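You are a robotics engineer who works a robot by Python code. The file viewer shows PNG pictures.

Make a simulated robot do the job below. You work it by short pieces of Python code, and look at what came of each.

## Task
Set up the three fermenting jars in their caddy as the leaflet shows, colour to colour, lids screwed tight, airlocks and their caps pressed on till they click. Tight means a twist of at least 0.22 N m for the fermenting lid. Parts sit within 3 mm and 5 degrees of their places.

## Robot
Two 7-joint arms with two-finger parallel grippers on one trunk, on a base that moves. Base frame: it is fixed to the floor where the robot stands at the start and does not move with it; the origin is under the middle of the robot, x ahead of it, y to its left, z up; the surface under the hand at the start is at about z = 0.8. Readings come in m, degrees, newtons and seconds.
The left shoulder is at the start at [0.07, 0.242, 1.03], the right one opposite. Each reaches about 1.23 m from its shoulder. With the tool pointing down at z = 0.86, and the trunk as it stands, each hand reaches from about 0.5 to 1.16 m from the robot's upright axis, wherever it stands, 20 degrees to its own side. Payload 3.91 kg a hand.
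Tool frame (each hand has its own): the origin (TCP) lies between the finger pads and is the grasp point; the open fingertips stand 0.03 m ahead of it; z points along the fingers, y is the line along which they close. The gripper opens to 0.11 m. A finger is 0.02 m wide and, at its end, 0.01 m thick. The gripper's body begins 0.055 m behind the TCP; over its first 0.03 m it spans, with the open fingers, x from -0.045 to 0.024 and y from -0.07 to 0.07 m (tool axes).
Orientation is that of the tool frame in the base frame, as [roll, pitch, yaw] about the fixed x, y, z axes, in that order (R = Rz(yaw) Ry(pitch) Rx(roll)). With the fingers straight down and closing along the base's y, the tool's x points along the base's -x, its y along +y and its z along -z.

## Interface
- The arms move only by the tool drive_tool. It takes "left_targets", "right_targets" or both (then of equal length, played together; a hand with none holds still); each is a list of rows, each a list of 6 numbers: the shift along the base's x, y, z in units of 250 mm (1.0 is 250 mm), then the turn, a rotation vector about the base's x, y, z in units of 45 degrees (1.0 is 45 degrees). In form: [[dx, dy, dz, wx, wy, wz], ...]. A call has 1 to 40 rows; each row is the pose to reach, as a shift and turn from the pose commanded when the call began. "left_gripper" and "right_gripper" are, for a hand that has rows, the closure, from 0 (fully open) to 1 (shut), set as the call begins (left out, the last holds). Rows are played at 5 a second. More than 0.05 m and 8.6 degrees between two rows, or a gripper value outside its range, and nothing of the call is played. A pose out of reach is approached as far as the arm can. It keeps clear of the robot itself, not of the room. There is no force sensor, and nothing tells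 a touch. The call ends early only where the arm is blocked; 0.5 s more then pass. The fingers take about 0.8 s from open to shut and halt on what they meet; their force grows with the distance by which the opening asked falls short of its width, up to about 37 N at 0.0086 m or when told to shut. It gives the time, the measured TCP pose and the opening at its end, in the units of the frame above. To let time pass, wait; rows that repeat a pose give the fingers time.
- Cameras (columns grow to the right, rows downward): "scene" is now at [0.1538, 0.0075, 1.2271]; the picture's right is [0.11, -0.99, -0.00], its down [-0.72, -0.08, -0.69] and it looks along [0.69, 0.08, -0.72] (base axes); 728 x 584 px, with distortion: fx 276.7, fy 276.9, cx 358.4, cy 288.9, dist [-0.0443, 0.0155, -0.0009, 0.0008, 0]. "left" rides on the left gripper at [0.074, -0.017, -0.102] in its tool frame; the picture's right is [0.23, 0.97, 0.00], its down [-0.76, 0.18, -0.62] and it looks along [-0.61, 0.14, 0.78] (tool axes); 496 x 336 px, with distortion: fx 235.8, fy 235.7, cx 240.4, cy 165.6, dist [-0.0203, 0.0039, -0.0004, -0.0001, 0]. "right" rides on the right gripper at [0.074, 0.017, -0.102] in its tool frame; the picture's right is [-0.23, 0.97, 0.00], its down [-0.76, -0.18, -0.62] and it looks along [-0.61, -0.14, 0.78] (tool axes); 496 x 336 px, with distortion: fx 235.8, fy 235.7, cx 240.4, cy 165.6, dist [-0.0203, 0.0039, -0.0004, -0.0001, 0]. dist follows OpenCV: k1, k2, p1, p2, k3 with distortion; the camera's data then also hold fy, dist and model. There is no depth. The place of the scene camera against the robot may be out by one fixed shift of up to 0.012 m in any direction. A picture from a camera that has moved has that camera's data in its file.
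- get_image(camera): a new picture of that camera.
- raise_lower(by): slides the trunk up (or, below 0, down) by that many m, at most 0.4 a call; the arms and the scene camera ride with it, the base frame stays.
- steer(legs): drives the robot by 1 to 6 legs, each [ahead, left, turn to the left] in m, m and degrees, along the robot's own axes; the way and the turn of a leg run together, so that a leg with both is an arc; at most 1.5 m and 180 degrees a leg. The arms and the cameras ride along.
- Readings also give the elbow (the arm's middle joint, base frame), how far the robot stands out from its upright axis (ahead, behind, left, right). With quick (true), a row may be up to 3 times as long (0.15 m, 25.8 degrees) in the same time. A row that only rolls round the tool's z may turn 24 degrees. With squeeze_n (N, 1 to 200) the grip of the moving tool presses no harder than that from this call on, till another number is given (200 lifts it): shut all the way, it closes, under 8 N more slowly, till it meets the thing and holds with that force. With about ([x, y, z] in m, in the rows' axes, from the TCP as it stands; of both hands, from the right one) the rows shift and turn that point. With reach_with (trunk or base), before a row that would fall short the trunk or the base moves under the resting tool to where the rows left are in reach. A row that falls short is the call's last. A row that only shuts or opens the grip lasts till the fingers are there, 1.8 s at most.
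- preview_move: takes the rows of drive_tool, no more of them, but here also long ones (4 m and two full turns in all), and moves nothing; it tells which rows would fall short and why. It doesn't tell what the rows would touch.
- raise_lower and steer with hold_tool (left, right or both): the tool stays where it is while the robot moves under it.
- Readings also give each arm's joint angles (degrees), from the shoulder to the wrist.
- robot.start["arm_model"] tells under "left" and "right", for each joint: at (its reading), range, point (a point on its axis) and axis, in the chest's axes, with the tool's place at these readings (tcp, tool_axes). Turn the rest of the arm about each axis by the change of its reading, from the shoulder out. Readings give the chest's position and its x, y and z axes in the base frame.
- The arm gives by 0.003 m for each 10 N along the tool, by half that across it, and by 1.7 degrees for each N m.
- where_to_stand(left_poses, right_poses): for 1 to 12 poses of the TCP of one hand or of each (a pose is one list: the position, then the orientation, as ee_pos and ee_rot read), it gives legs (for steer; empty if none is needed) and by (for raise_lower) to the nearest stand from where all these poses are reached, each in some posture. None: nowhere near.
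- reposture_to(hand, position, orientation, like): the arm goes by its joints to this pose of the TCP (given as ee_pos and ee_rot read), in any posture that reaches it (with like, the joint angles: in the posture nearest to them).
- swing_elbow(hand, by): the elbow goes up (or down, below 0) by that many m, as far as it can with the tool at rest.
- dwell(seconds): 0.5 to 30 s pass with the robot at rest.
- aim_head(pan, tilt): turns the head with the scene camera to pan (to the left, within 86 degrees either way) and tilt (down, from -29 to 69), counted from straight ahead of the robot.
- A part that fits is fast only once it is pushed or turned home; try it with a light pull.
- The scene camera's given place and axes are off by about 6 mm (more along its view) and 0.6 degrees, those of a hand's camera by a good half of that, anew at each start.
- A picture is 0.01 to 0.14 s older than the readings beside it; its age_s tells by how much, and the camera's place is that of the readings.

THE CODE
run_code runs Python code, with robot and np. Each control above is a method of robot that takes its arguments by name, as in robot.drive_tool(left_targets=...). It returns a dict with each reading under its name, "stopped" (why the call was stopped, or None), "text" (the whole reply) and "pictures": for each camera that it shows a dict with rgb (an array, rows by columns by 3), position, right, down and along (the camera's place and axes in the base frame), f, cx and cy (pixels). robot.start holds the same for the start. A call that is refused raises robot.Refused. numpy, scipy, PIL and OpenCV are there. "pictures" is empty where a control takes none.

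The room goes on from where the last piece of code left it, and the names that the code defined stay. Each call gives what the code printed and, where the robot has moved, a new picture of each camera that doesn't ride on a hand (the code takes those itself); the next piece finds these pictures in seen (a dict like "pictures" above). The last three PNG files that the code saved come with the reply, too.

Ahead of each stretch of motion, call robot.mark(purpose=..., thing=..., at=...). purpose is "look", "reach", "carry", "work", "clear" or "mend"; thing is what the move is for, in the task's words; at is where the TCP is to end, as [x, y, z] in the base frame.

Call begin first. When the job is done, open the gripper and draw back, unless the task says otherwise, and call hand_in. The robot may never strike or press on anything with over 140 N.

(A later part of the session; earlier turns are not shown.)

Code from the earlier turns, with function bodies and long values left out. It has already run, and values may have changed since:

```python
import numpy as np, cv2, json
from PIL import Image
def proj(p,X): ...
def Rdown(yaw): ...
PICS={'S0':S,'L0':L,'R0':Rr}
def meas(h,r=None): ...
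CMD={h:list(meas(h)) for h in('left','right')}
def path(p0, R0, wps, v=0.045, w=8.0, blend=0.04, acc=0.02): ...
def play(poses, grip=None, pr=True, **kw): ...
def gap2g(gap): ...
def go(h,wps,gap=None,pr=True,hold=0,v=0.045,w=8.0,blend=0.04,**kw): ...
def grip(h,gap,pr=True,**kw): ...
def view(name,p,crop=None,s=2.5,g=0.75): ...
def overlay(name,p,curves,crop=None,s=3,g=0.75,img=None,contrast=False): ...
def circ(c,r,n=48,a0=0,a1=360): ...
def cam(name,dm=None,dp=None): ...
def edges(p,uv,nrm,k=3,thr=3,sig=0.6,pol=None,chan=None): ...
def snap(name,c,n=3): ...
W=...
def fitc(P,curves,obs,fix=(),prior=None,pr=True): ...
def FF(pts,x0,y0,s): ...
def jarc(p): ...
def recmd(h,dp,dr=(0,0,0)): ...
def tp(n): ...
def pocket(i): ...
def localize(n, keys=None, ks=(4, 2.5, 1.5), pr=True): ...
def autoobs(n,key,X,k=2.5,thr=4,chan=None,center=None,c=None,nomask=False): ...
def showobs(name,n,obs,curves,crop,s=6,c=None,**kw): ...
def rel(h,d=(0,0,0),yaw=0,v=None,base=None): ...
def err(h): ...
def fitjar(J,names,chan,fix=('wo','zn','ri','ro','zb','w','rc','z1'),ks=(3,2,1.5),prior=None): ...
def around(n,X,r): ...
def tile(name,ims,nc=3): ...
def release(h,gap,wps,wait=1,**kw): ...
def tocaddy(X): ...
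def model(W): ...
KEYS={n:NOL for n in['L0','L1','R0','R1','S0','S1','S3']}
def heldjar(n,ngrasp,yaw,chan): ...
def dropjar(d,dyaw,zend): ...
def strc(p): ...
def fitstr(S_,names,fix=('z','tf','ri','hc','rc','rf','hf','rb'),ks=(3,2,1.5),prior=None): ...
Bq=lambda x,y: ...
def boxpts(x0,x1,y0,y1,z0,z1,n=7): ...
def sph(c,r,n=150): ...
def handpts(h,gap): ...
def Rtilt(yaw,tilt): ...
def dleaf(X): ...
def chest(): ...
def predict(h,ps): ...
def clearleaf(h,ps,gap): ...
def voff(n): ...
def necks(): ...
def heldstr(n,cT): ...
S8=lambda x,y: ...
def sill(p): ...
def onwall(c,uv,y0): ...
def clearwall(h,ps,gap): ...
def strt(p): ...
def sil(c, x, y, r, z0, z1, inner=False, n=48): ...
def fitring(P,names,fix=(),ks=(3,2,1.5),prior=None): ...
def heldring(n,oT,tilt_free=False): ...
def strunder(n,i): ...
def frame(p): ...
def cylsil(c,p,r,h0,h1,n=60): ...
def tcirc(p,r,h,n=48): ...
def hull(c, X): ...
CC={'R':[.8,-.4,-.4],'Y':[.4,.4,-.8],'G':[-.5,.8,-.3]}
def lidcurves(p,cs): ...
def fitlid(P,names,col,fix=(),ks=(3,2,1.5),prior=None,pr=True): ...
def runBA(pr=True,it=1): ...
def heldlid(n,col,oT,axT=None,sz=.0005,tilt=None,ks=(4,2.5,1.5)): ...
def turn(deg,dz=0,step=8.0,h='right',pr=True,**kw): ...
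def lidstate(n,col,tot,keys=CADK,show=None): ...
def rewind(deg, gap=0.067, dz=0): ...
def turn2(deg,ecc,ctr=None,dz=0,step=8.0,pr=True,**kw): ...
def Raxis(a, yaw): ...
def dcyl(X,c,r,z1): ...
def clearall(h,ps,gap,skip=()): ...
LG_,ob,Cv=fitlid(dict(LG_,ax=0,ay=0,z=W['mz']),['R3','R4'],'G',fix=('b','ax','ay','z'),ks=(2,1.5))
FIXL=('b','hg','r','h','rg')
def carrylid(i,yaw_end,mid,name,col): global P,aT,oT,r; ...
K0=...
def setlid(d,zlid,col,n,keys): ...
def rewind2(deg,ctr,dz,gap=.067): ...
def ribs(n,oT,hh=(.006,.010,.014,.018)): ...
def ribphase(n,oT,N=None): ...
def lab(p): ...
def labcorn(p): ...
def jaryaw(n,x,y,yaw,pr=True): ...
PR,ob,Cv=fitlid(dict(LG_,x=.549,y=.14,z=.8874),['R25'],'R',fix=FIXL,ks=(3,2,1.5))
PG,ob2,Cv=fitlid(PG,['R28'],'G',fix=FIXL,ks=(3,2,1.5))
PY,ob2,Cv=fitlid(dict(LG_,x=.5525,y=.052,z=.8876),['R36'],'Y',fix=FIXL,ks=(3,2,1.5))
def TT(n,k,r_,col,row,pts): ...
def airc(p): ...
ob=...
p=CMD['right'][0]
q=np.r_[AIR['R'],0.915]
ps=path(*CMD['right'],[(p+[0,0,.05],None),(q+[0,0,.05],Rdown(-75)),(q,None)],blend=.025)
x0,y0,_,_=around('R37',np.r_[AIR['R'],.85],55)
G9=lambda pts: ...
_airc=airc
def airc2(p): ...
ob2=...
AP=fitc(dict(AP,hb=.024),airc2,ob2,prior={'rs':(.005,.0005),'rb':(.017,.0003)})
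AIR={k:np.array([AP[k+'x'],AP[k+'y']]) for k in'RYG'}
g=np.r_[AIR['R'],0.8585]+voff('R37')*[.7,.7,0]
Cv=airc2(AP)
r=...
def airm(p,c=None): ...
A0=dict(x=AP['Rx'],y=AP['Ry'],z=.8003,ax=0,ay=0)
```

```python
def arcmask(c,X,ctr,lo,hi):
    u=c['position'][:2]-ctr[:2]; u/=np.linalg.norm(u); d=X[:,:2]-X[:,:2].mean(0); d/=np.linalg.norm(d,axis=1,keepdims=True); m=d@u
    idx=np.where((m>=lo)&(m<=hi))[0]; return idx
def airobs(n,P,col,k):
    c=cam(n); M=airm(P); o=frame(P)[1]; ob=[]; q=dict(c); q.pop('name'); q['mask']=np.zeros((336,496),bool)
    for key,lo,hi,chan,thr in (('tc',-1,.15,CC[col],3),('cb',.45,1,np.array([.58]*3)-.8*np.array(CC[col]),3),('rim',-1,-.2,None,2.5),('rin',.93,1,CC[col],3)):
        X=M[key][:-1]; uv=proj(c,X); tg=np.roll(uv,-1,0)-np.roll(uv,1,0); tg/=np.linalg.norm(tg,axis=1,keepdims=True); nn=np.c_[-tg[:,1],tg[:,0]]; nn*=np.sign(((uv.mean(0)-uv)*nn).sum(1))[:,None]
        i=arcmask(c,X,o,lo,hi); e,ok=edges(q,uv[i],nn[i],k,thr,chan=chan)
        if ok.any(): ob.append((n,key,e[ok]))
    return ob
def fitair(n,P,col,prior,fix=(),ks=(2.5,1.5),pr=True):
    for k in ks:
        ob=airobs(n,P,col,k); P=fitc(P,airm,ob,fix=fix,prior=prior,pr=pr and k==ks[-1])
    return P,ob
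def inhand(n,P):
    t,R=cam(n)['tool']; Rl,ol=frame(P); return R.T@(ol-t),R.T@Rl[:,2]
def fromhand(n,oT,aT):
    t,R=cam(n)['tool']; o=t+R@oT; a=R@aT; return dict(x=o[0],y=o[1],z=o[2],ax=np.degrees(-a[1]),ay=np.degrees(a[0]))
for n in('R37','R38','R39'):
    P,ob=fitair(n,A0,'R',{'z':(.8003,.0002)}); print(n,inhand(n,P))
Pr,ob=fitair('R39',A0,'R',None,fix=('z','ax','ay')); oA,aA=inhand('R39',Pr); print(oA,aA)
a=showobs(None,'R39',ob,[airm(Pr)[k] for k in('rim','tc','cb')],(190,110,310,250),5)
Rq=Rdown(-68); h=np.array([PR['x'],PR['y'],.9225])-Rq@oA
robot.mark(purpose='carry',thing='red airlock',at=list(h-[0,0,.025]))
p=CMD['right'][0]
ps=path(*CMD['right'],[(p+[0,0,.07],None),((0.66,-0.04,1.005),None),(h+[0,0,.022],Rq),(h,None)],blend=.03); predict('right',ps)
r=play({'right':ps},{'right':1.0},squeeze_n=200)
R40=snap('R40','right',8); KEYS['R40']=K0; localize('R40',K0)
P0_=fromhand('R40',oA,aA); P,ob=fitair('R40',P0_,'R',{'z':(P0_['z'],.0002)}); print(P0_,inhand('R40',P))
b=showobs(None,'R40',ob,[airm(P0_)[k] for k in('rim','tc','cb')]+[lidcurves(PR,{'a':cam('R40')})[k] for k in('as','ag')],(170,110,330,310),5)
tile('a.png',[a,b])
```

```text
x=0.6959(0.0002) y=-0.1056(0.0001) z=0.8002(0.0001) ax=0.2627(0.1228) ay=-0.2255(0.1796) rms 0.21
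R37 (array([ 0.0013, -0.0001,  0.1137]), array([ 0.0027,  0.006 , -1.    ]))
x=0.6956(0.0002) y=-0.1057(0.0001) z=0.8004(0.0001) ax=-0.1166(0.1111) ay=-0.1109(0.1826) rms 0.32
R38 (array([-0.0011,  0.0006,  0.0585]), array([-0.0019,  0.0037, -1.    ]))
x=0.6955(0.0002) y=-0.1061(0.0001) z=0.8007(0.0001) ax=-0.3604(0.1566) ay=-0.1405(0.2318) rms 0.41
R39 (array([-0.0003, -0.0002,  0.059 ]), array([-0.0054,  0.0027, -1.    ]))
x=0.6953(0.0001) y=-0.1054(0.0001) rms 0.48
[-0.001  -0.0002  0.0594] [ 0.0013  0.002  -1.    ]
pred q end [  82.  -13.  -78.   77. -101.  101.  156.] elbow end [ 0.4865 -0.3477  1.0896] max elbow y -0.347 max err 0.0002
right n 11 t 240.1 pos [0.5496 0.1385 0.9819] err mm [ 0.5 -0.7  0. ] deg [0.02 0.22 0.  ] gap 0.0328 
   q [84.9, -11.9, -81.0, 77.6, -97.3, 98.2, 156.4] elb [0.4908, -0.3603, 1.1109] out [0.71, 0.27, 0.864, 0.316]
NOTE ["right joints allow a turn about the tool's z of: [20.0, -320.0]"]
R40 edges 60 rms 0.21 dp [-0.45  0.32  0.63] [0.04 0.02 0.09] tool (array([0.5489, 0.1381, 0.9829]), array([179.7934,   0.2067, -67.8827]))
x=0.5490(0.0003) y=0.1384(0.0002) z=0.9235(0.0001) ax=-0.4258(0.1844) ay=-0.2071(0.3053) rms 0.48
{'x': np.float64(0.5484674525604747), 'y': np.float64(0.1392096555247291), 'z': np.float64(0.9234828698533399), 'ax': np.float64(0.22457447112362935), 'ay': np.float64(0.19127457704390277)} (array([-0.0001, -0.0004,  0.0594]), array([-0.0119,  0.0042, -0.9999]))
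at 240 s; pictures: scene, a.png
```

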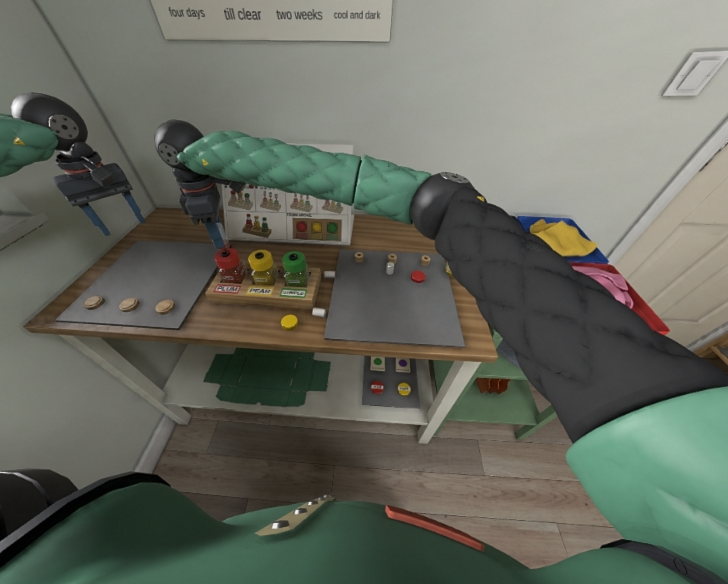

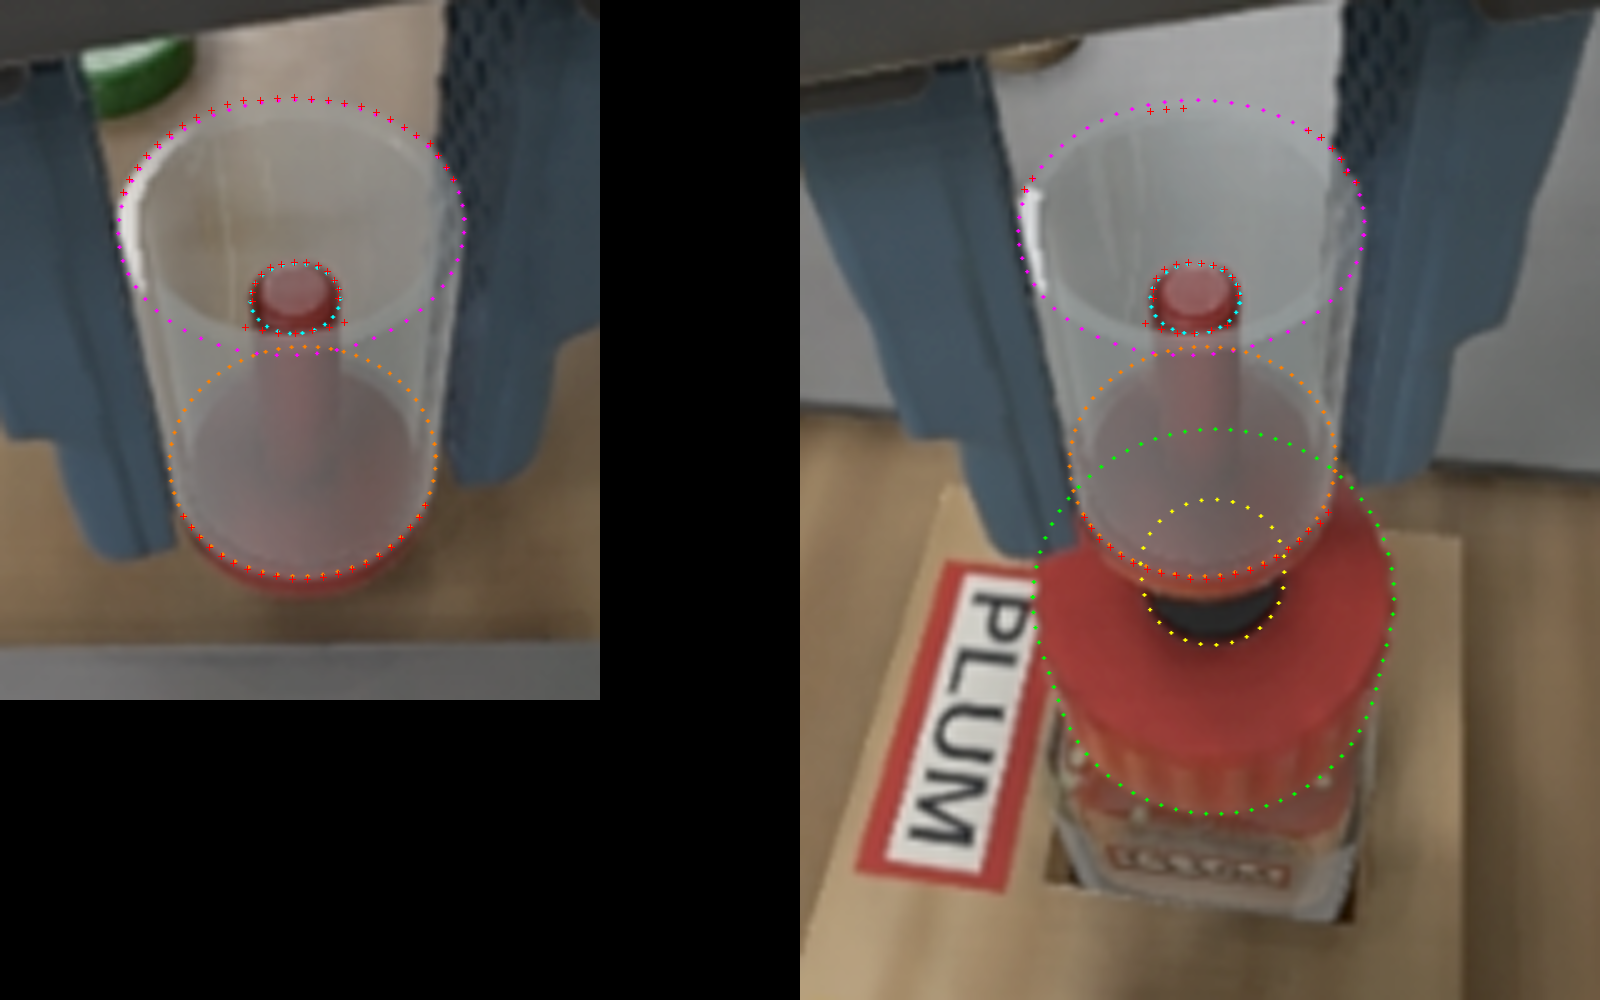

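```python
import inspect
print(CMD)
print(err('right'))
```

```text
{'left': [array([0.53, 0.36, 1.02]), array([[-0.6428, -0.766 , -0.    ],
       [-0.766 ,  0.6428,  0.    ],
       [ 0.    ,  0.    , -1.    ]])], 'right': [array([0.5491, 0.1392, 0.9819]), array([[ 0.3746, -0.9272, -0.    ],
       [-0.9272, -0.3746, -0.    ],
       [ 0.    ,  0.    , -1.    ]])]}
[ 0.5037 -0.7335  0.0192]
at 240 s; pictures: none, as the robot has not moved
```

```python
print(PR,PY,PG,AP,AIR,A0,CC,FIXL,LG_)
print(oA,aA)
view('a.png',PICS['R40'],s=2)
```

```text
{'x': 0.548919576514555, 'y': 0.1402490860492627, 'z': 0.8874106810920449, 'ax': 0.20729074409689527, 'ay': 0.11207145638659094, 'r': 0.027968253619357706, 'h': 0.02543668180988625, 'b': 0.0015, 'rg': 0.010896608324468806, 'hg': 0.004853293632035165} {'x': 0.5523583113574548, 'y': 0.050377452986880254, 'z': 0.8877815488537529, 'ax': 0.48554270607978106, 'ay': -0.5665071929703088, 'r': 0.027968253619357706, 'h': 0.02543668180988625, 'b': 0.0015, 'rg': 0.010896608324468806, 'hg': 0.004853293632035165} {'x': 0.5565154503010629, 'y': -0.0354769644831203, 'z': 0.8879840088750556, 'ax': 0.14997171198204595, 'ay': -0.07999240783776716, 'r': 0.027968253619357706, 'h': 0.02543668180988625, 'b': 0.0015, 'rg': 0.010896608324468806, 'hg': 0.004853293632035165} {'Rx': 0.6958499099011928, 'Ry': -0.10593086071800692, 'Yx': 0.6620172300353725, 'Yy': -0.45976859295526185, 'Gx': 0.8794964781021568, 'Gy': -0.41360290231994556, 'ht': 0.059138689152655355, 'rt': 0.0048425275273509755, 'H': 0.07208169579888998, 'ro': 0.017103717546130163, 'ri': 0.014561482480414141, 'hs': 0.02100239771449686, 'rb': 0.016968342717033232, 'rs': 0.004986975163404975, 'hb': 0.027204907746540375} {'R': array([ 0.6958, -0.1059]), 'Y': array([ 0.662 , -0.4598]), 'G':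 array([ 0.8795, -0.4136])} {'x': 0.6958499099011928, 'y': -0.10593086071800692, 'z': 0.8003, 'ax': 0, 'ay': 0} {'R': [0.8, -0.4, -0.4], 'Y': [0.4, 0.4, -0.8], 'G': [-0.5, 0.8, -0.3]} ('b', 'hg', 'r', 'h', 'rg') {'x': 0.4472174921153959, 'y': -0.4472132904218774, 'z': np.float64(0.8073045597725635), 'ax': 0, 'ay': 0, 'r': 0.027968253619357706, 'h': 0.02543668180988625, 'b': 0.0015, 'rg': 0.010896608324468806, 'hg': 0.004853293632035165}
[-0.001  -0.0002  0.0594] [ 0.0013  0.002  -1.    ]
at 240 s; pictures: a.png
```

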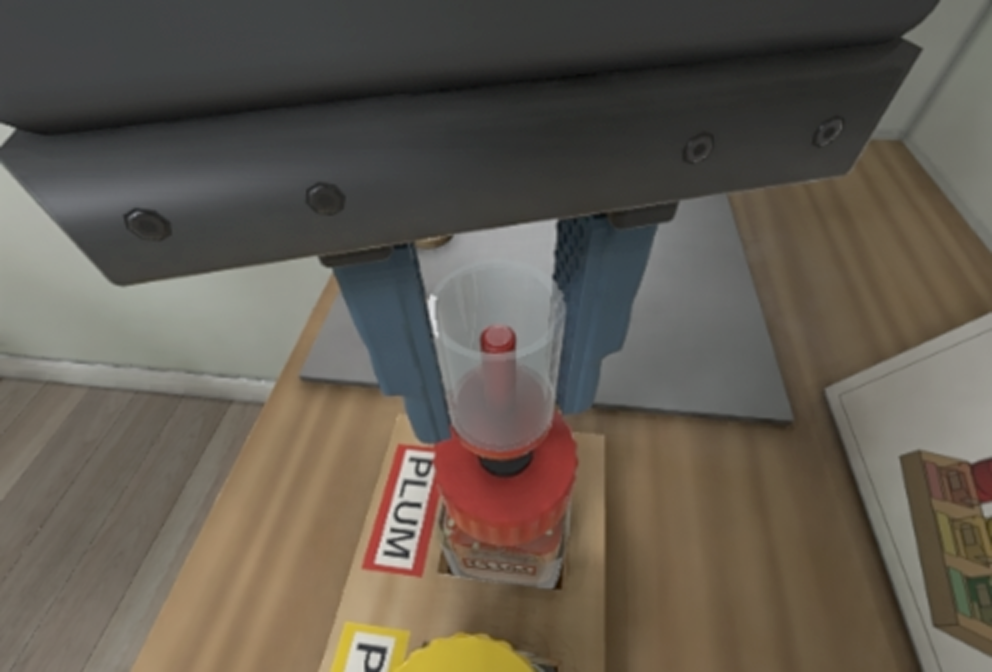

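```python
robot.mark(purpose='work',thing='red airlock',at=[0.549,0.1405,0.955])
r=go('right',[rel('right',(0.0002,0.0013,-0.003),v=0.006),rel('right',(0.0002,0.0013,-0.012),v=0.006)],blend=0.002)
snap('R41','right'); localize('R41',K0); print(fromhand('R41',oA,aA))
view('a.png',PICS['R41'],crop=(170,110,330,300),s=5)
```

```text
right n 3 t 241.4 pos [0.5497 0.1399 0.9697] err mm [ 0.4 -0.6 -0.2] deg [-0.07  0.19 -0.  ] gap 0.0328 
   q [84.4, -12.1, -81.6, 77.3, -97.8, 97.6, 156.2] elb [0.4878, -0.3634, 1.1057] out [0.71, 0.27, 0.865, 0.316]
NOTE ["right joints allow a turn about the tool's z of: [20.0, -320.0]"]
R41 edges 59 rms 0.22 dp [-0.48  0.19  0.85] [0.04 0.02 0.11] tool (array([0.5489, 0.1405, 0.9705]), array([179.7802,   0.0271, -67.9089]))
{'x': np.float64(0.5485295870788346), 'y': np.float64(0.14149754977495266), 'z': np.float64(0.9111240115045047), 'ax': np.float64(0.053340188176624365), 'ay': np.float64(0.13584319552053067)}
at 241 s; pictures: scene, a.png
```

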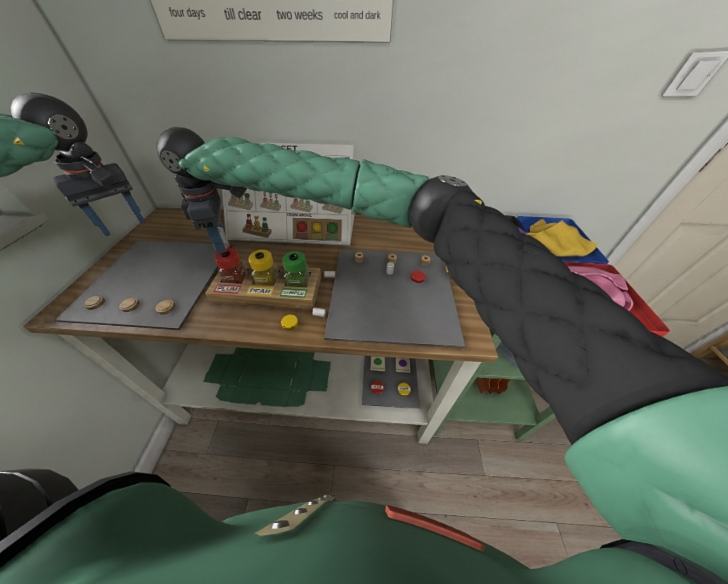

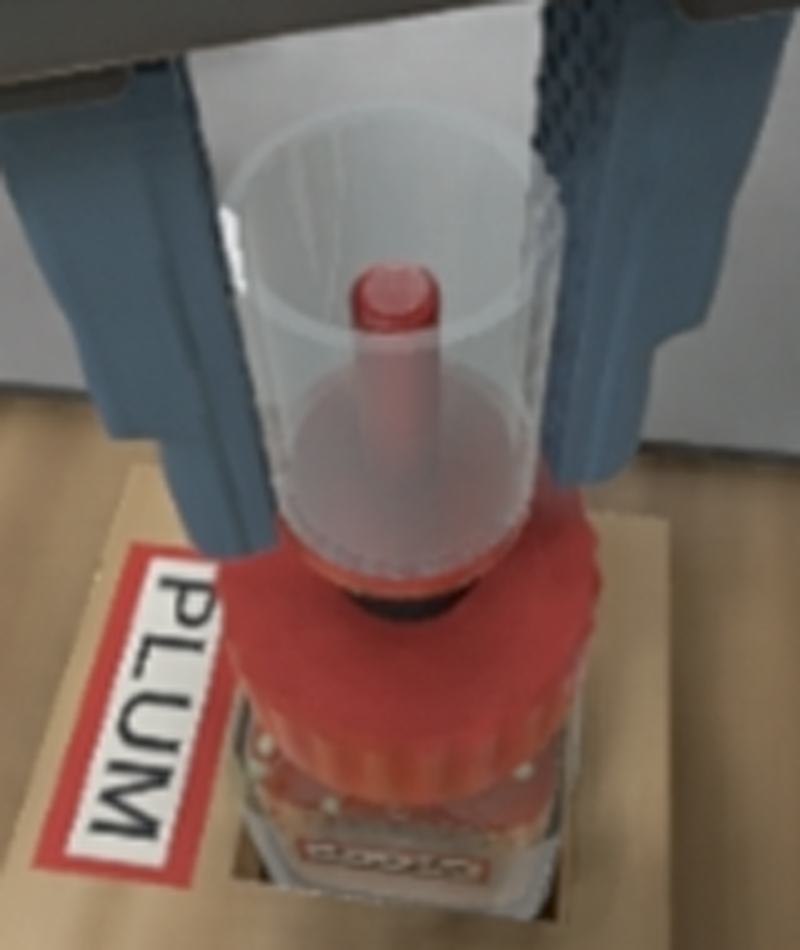

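```python
r=go('right',[rel('right',(0.0001,-0.0005,-0.0145),v=0.006)])
snap('R42','right'); localize('R42',K0); print(fromhand('R42',oA,aA))
view('a.png',PICS['R42'],crop=(170,110,330,300),s=5)
```

```text
right n 3 t 242.5 pos [0.5498 0.1401 0.9621] err mm [0.4 0.1 6.7] deg [ 0.13 -0.06 -0.1 ] gap 0.0328 
   q [83.9, -12.0, -82.2, 77.3, -98.4, 97.0, 156.2] elb [0.4868, -0.3628, 1.1006] out [0.709, 0.27, 0.864, 0.316]
NOTE ["right joints allow a turn about the tool's z of: [20.0, -320.0]"]
R42 edges 58 rms 0.31 dp [-1.05  0.23  0.38] [0.05 0.01 0.12] tool (array([0.5488, 0.1396, 0.9624]), array([-179.8933,    0.0542,  -67.9501]))
{'x': np.float64(0.5486976422442127), 'y': np.float64(0.14066800506449711), 'z': np.float64(0.9030648698110388), 'ax': np.float64(0.2011276219495647), 'ay': np.float64(-0.15664419465990756)}
at 242 s; pictures: scene, a.png
```

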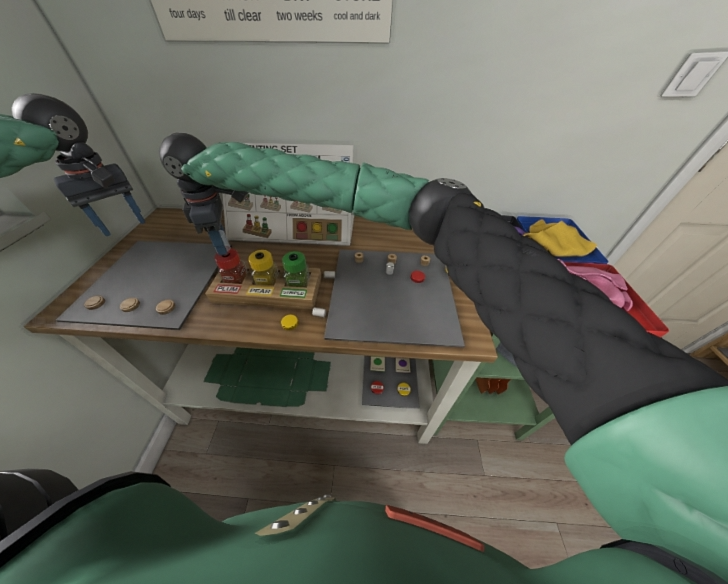

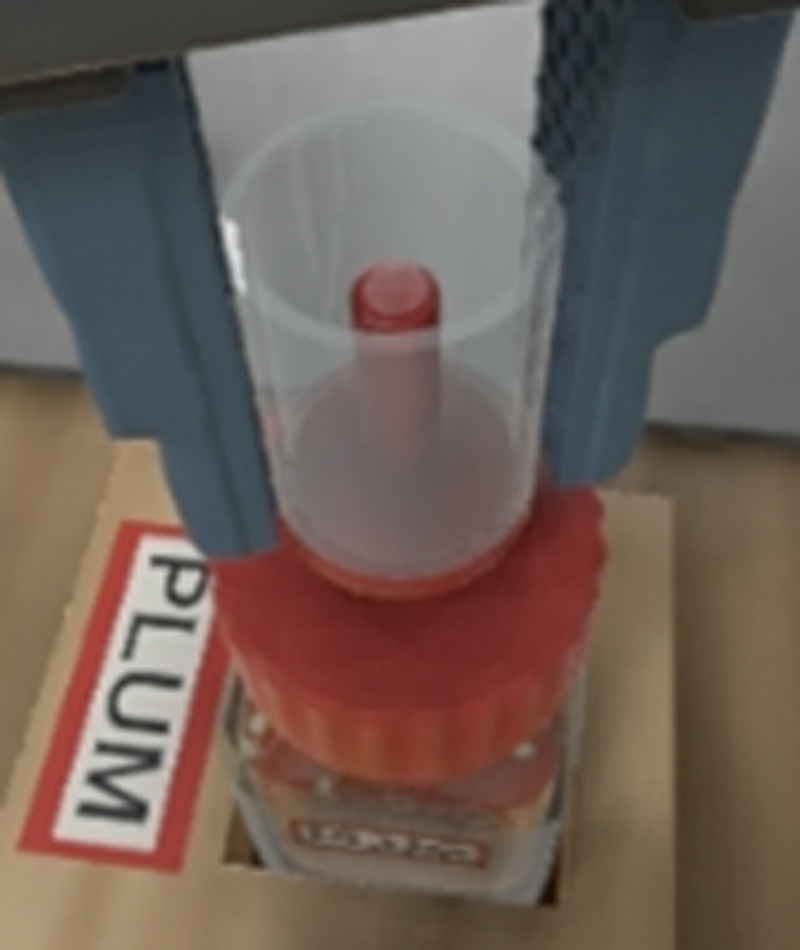

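```python
for k in range(2):
    r=go('right',[rel('right',(0,0,-0.003),v=0.006)],pr=False); e=err('right'); print(k,np.round(e,1),meas('right')[0],r['right_finger_gap'])
    if e[2]<6.5: break
snap('R43','right'); localize('R43',K0); print(fromhand('R43',oA,aA))
view('a.png',PICS['R43'],crop=(170,110,330,300),s=5)
```

```text
NOTE ["right joints allow a turn about the tool's z of: [20.0, -320.0]"]
0 [ 0.4 -0.1  9.7] [0.5498 0.1399 0.9621] 0.0328
NOTE ["right joints allow a turn about the tool's z of: [20.0, -320.0]"]
1 [ 0.5 -0.  12.6] [0.5499 0.14   0.962 ] 0.0328
R43 edges 58 rms 0.31 dp [-1.07  0.2   0.37] [0.04 0.02 0.1 ] tool (array([0.5489, 0.1395, 0.9623]), array([-179.9127,    0.1356,  -67.9525]))
{'x': np.float64(0.548735560583418), 'y': np.float64(0.14063467375947164), 'z': np.float64(0.9029660052164326), 'ax': np.float64(0.2692937066569098), 'ay': np.float64(-0.10812883039558852)}
at 243 s; pictures: scene, a.png
```

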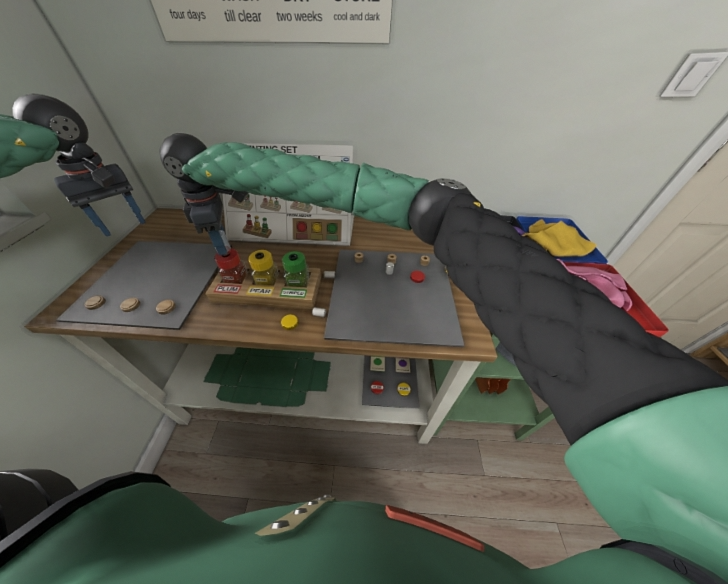

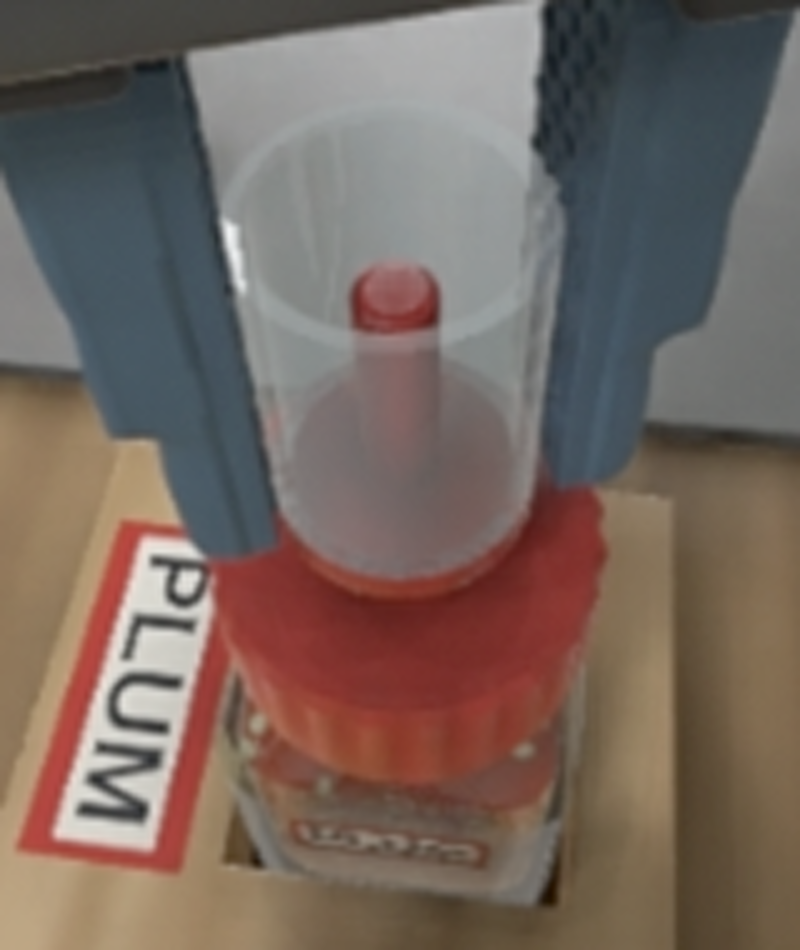

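```python
s=snap('S8','scene',5); l=snap('L46','left',5)
c=cam('S8')
X=np.array([0.549,0.14,0.92])
a=overlay(None,c,[],around('S8',X,35),10)
b=overlay(None,cam('L46'),[],None,1.4)
tile('a.png',[a,b],2)
print([ (n,PICS[n]['cam']) for n in PICS])
ims=[]
for n in PICS:
    if PICS[n]['cam']=='scene': continue
    try:
        c=cam(n)
    except Exception as e: continue
    for k in 'RYG':
        X=np.r_[AIR[k],0.82]; d=X-c['position']; 
        if d@c['along']<=0.03: continue
        u=proj(c,X)
        if 20<u[0]<476 and 20<u[1]<316: print(n,k,np.round(u),round(np.linalg.norm(d),3),round(np.degrees(np.arcsin(-d[2]/np.linalg.norm(d)))))
```

```text
[('S0', 'scene'), ('L0', 'left'), ('R0', 'right'), ('S1', 'scene'), ('L1', 'left'), ('R1', 'right'), ('L2', 'left'), ('L3', 'left'), ('S3', 'scene'), ('L4', 'left'), ('L5', 'left'), ('L6', 'left'), ('L7', 'left'), ('L8', 'left'), ('L9', 'left'), ('L10', 'left'), ('L11', 'left'), ('L12', 'left'), ('L13', 'left'), ('L14', 'left'), ('L15', 'left'), ('L16', 'left'), ('L17', 'left'), ('L18', 'left'), ('L19', 'left'), ('L20', 'left'), ('L21', 'left'), ('L22', 'left'), ('S4', 'scene'), ('L23', 'left'), ('L24', 'left'), ('L25', 'left'), ('L26', 'left'), ('S5', 'scene'), ('L27', 'left'), ('L28', 'left'), ('L29', 'left'), ('L30', 'left'), ('S6', 'scene'), ('L31', 'left'), ('L32', 'left'), ('L33', 'left'), ('L34', 'left'), ('L35', 'left'), ('L36', 'left'), ('L37', 'left'), ('L38', 'left'), ('L39', 'left'), ('L40', 'left'), ('L41', 'left'), ('L42', 'left'), ('L43', 'left'), ('L44', 'left'), ('L45', 'left'), ('S7', 'scene'), ('R2', 'right'), ('R3', 'right'), ('R4', 'right'), ('R5', 'right'), ('R6', 'right'), ('R7', 'right'), ('R8', 'right'), ('R9', 'right'), ('R10', 'right'), ('R11', 'right'), ('R12', 'right'), ('R13', 'right'), ('R14', 'right'),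 ('R15', 'right'), ('R16', 'right'), ('R17', 'right'), ('R18', 'right'), ('R19', 'right'), ('R20', 'right'), ('R21', 'right'), ('R22', 'right'), ('R23', 'right'), ('R24', 'right'), ('R25', 'right'), ('R26', 'right'), ('R27', 'right'), ('R28', 'right'), ('R29', 'right'), ('R30', 'right'), ('R31', 'right'), ('R32', 'right'), ('R33', 'right'), ('R34', 'right'), ('R35', 'right'), ('R36', 'right'), ('R37', 'right'), ('R38', 'right'), ('R39', 'right'), ('R40', 'right'), ('R41', 'right'), ('R42', 'right'), ('R43', 'right'), ('S8', 'scene'), ('L46', 'left')]
L0 R [134.  47.] 0.474 65
R0 Y [242.  26.] 0.388 82
R0 G [290. 144.] 0.472 54
L1 R [264. 105.] 0.607 65
L1 Y [114.  57.] 0.629 61
L1 G [139. 143.] 0.713 50
R1 Y [387.  39.] 0.587 59
R1 G [394. 130.] 0.697 46
L2 R [125. 166.] 0.397 44
L6 R [ 61. 178.] 0.311 36
L7 R [ 39. 200.] 0.294 31
L8 R [ 38. 202.] 0.293 31
L35 R [ 93. 120.] 0.286 49
L36 R [ 89. 121.] 0.28 48
L37 R [ 87. 122.] 0.279 48
R2 Y [388.  39.] 0.589 59
R2 G [394. 129.] 0.698 46
R3 R [437. 279.] 0.513 19
R3 Y [213. 256.] 0.341 30
R4 R [461. 314.] 0.497 14
R4 Y [210. 294.] 0.317 22
R5 R [463. 316.] 0.497 14
R5 Y [210. 296.] 0.316 22
R6 R [ 89. 100.] 0.291 51
R7 R [ 78. 109.] 0.274 49
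R8 R [317. 192.] 0.306 42
R8 Y [192. 298.] 0.553 22
R8 G [294. 308.] 0.611 20
R11 R [ 83. 124.] 0.274 47
R12 R [288. 204.] 0.308 41
R12 Y [136. 289.] 0.545 22
R12 G [237. 311.] 0.611 19
R16 Y [162. 240.] 0.353 28
R16 G [335. 247.] 0.305 32
R17 Y [151. 276.] 0.33 21
R17 G [351. 294.] 0.283 24
R29 G [323. 207.] 0.25 45
R30 G [339. 252.] 0.225 35
R37 R [243.  94.] 0.207 68
R38 R [246. 129.] 0.159 60
R39 R [244. 128.] 0.159 60
at 243 s; pictures: a.png
```

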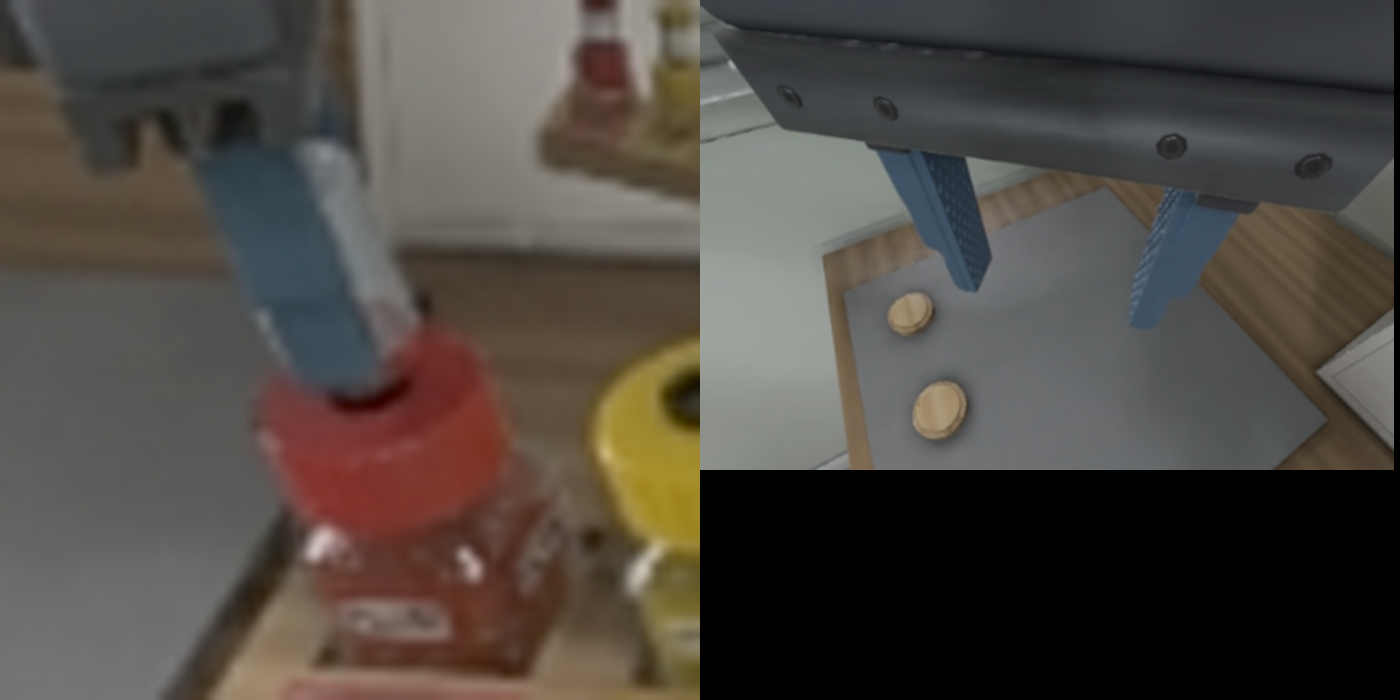

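```python
ims=[]
for n,k in [('R4','Y'),('R3','Y'),('R17','Y'),('R17','G'),('R30','G'),('L7','R')]:
    c=cam(n); X=np.r_[AIR[k],0.835]
    cv=[np.array([[AIR[k][0],AIR[k][1],0.8003+h] for h in (0,0.0145,0.021)])]
    ims.append(overlay(None,c,cv,around(n,X,42),6))
tile('a.png',ims,3)
# best leaflet views
for n in PICS:
    if PICS[n]['cam']=='scene': continue
    c=cam(n); X=np.array([0.78,0.15,0.87]); d=X-c['position']
    if d@c['along']<=0.03: continue
    u=proj(c,X)
    if 10<u[0]<486 and 10<u[1]<326: print(n,np.round(u),round(np.linalg.norm(d),3))
```

```text
L0 [268. 134.] 0.448
L1 [347. 162.] 0.698
L2 [272. 247.] 0.434
L3 [ 90. 218.] 0.368
L4 [ 42. 297.] 0.322
L5 [ 42. 297.] 0.323
L6 [267. 291.] 0.345
L7 [266. 318.] 0.335
L8 [267. 321.] 0.334
L20 [100. 228.] 0.334
L21 [ 95. 239.] 0.326
L22 [ 93. 241.] 0.324
L30 [ 31. 142.] 0.385
L31 [ 23. 153.] 0.379
L35 [212. 282.] 0.399
L36 [212. 286.] 0.395
L37 [211. 287.] 0.394
L40 [171. 261.] 0.357
L41 [171. 267.] 0.353
R6 [185. 274.] 0.408
R7 [183. 288.] 0.398
R10 [ 50. 254.] 0.375
R11 [200. 293.] 0.398
R14 [ 21. 243.] 0.367
R15 [ 23. 246.] 0.367
R18 [ 67. 204.] 0.33
R19 [ 56. 219.] 0.319
R21 [ 54. 224.] 0.316
R31 [134. 245.] 0.36
R32 [129. 258.] 0.352
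R34 [126. 263.] 0.349
R37 [173. 289.] 0.371
at 243 s; pictures: a.png
```

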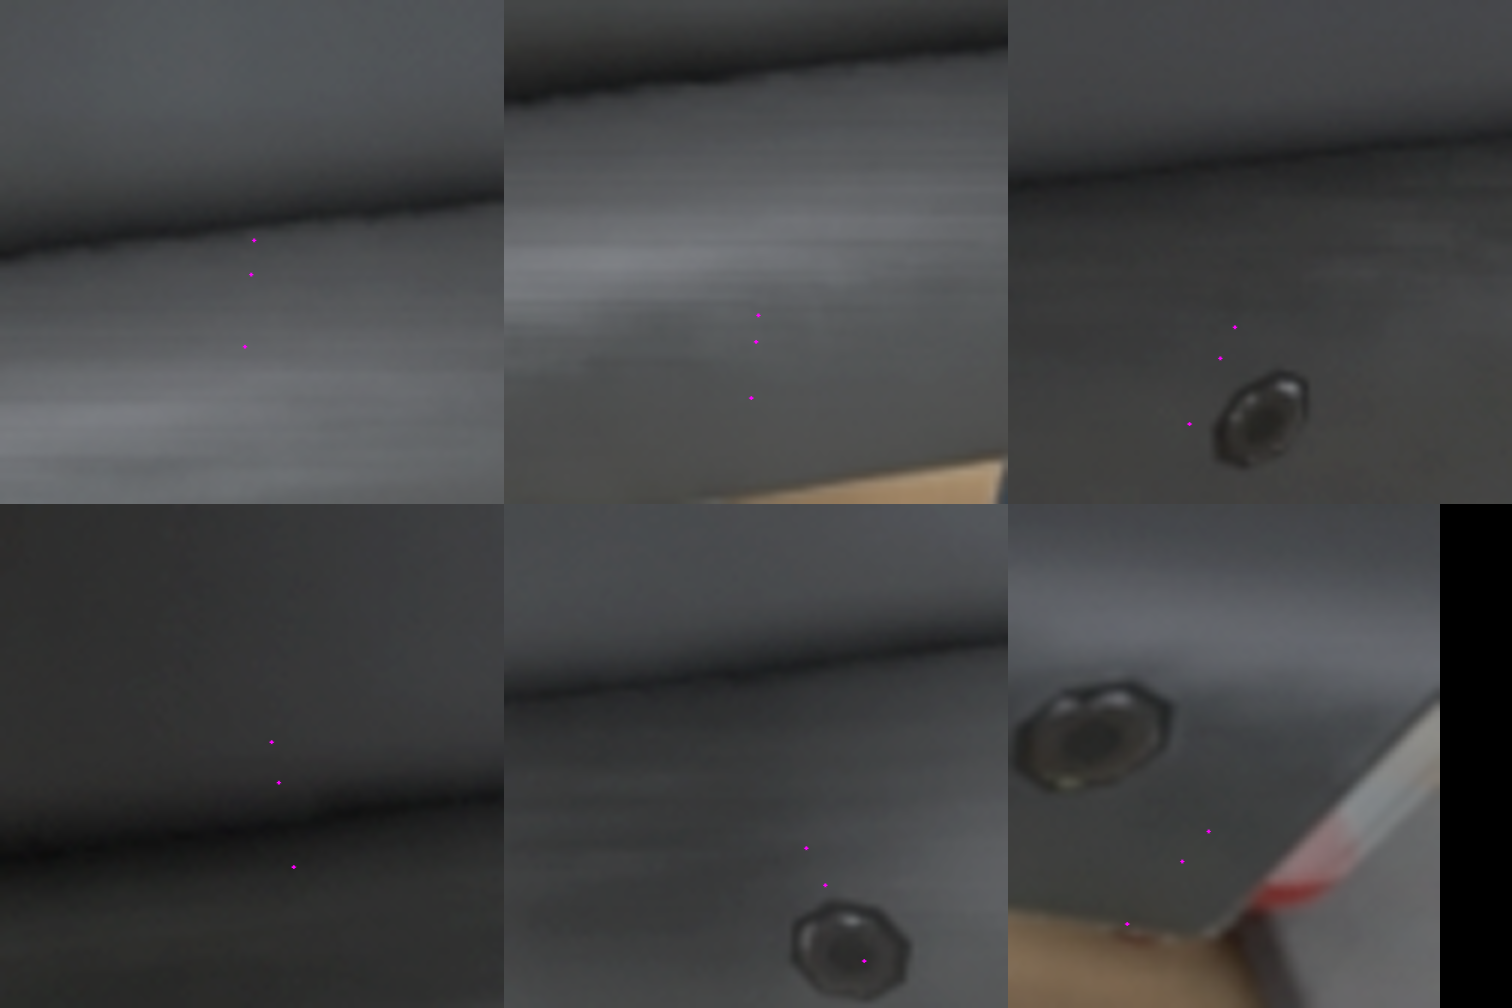

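```python
ims=[]
for n,k in [('L6','R'),('R6','R'),('R7','R'),('L2','R'),('L37','R'),('R11','R')]:
    c=cam(n); X=np.r_[AIR[k],0.835]
    cv=[np.array([[AIR[k][0],AIR[k][1],0.8003+h] for h in (0,0.0145,0.021)])]
    ims.append(overlay(None,c,cv,around(n,X,42),6))
tile('a.png',ims,3)
ims=[]
for n in ['S0','S1','S3','S4','S5','S6','S7','S8']:
    c=cam(n); 
    ims.append(overlay(None,c,[],around(n,np.r_[AIR['R'],0.835],30),6))
tile('b.png',ims,4)
tile('c.png',[overlay(None,cam('L0'),[],around('L0',np.array([0.79,0.08,0.9]),120),4),overlay(None,cam('S0'),[],around('S0',np.array([0.79,0.08,0.92]),90),6)],2)
```

```text
at 243 s; pictures: a.png, b.png
```

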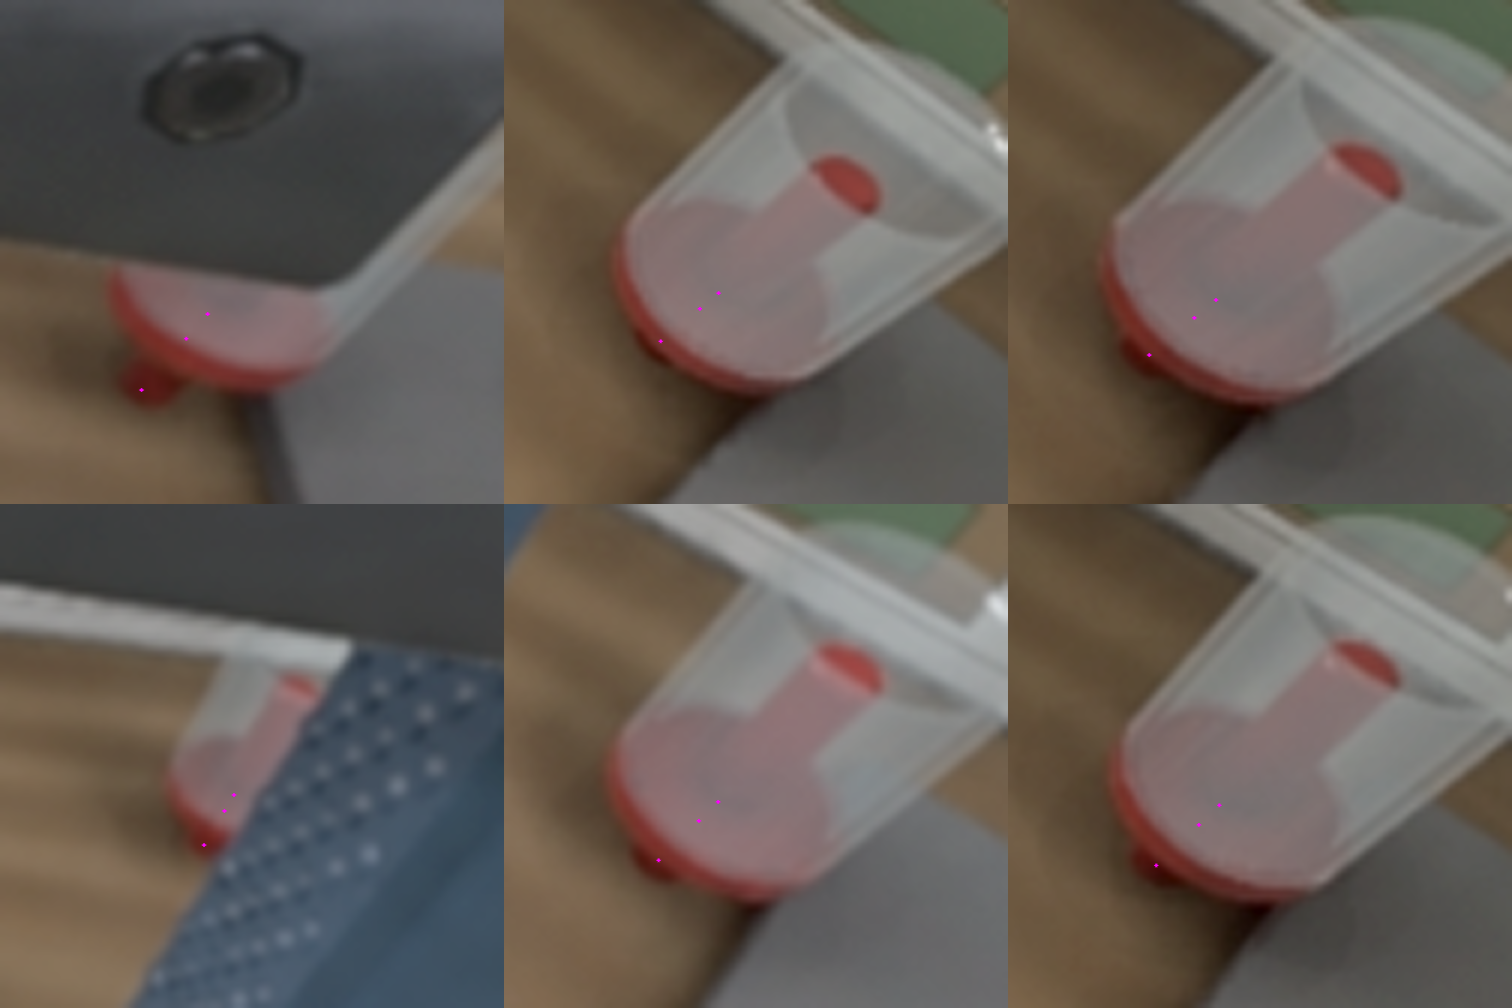

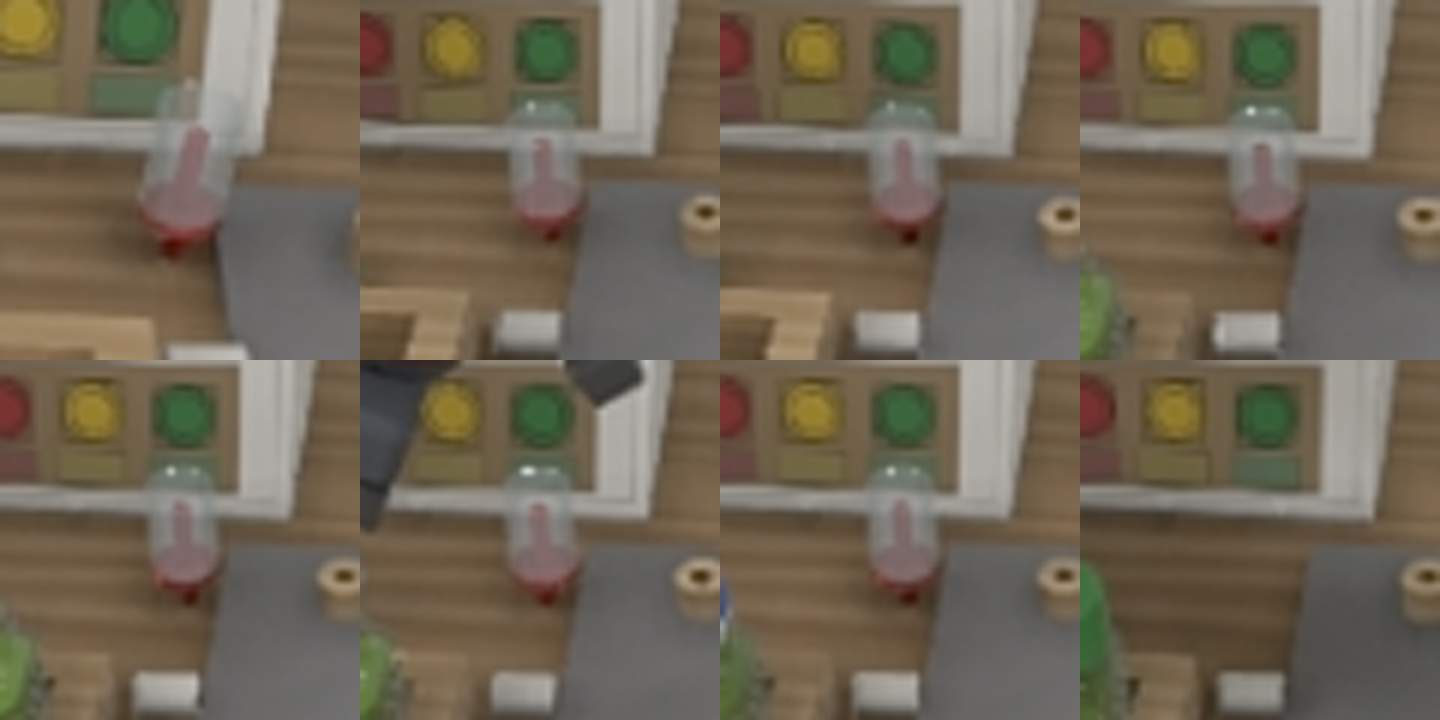

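```python
a=overlay(None,cam('L0'),[],(0,60,400,336),3.6)
Image.fromarray(a).save('a.png')
b=overlay(None,cam('S0'),[],around('S0',np.array([0.79,0.08,0.92]),110),6)
Image.fromarray(b).save('b.png')
```

```text
at 243 s; pictures: a.png, b.png
```

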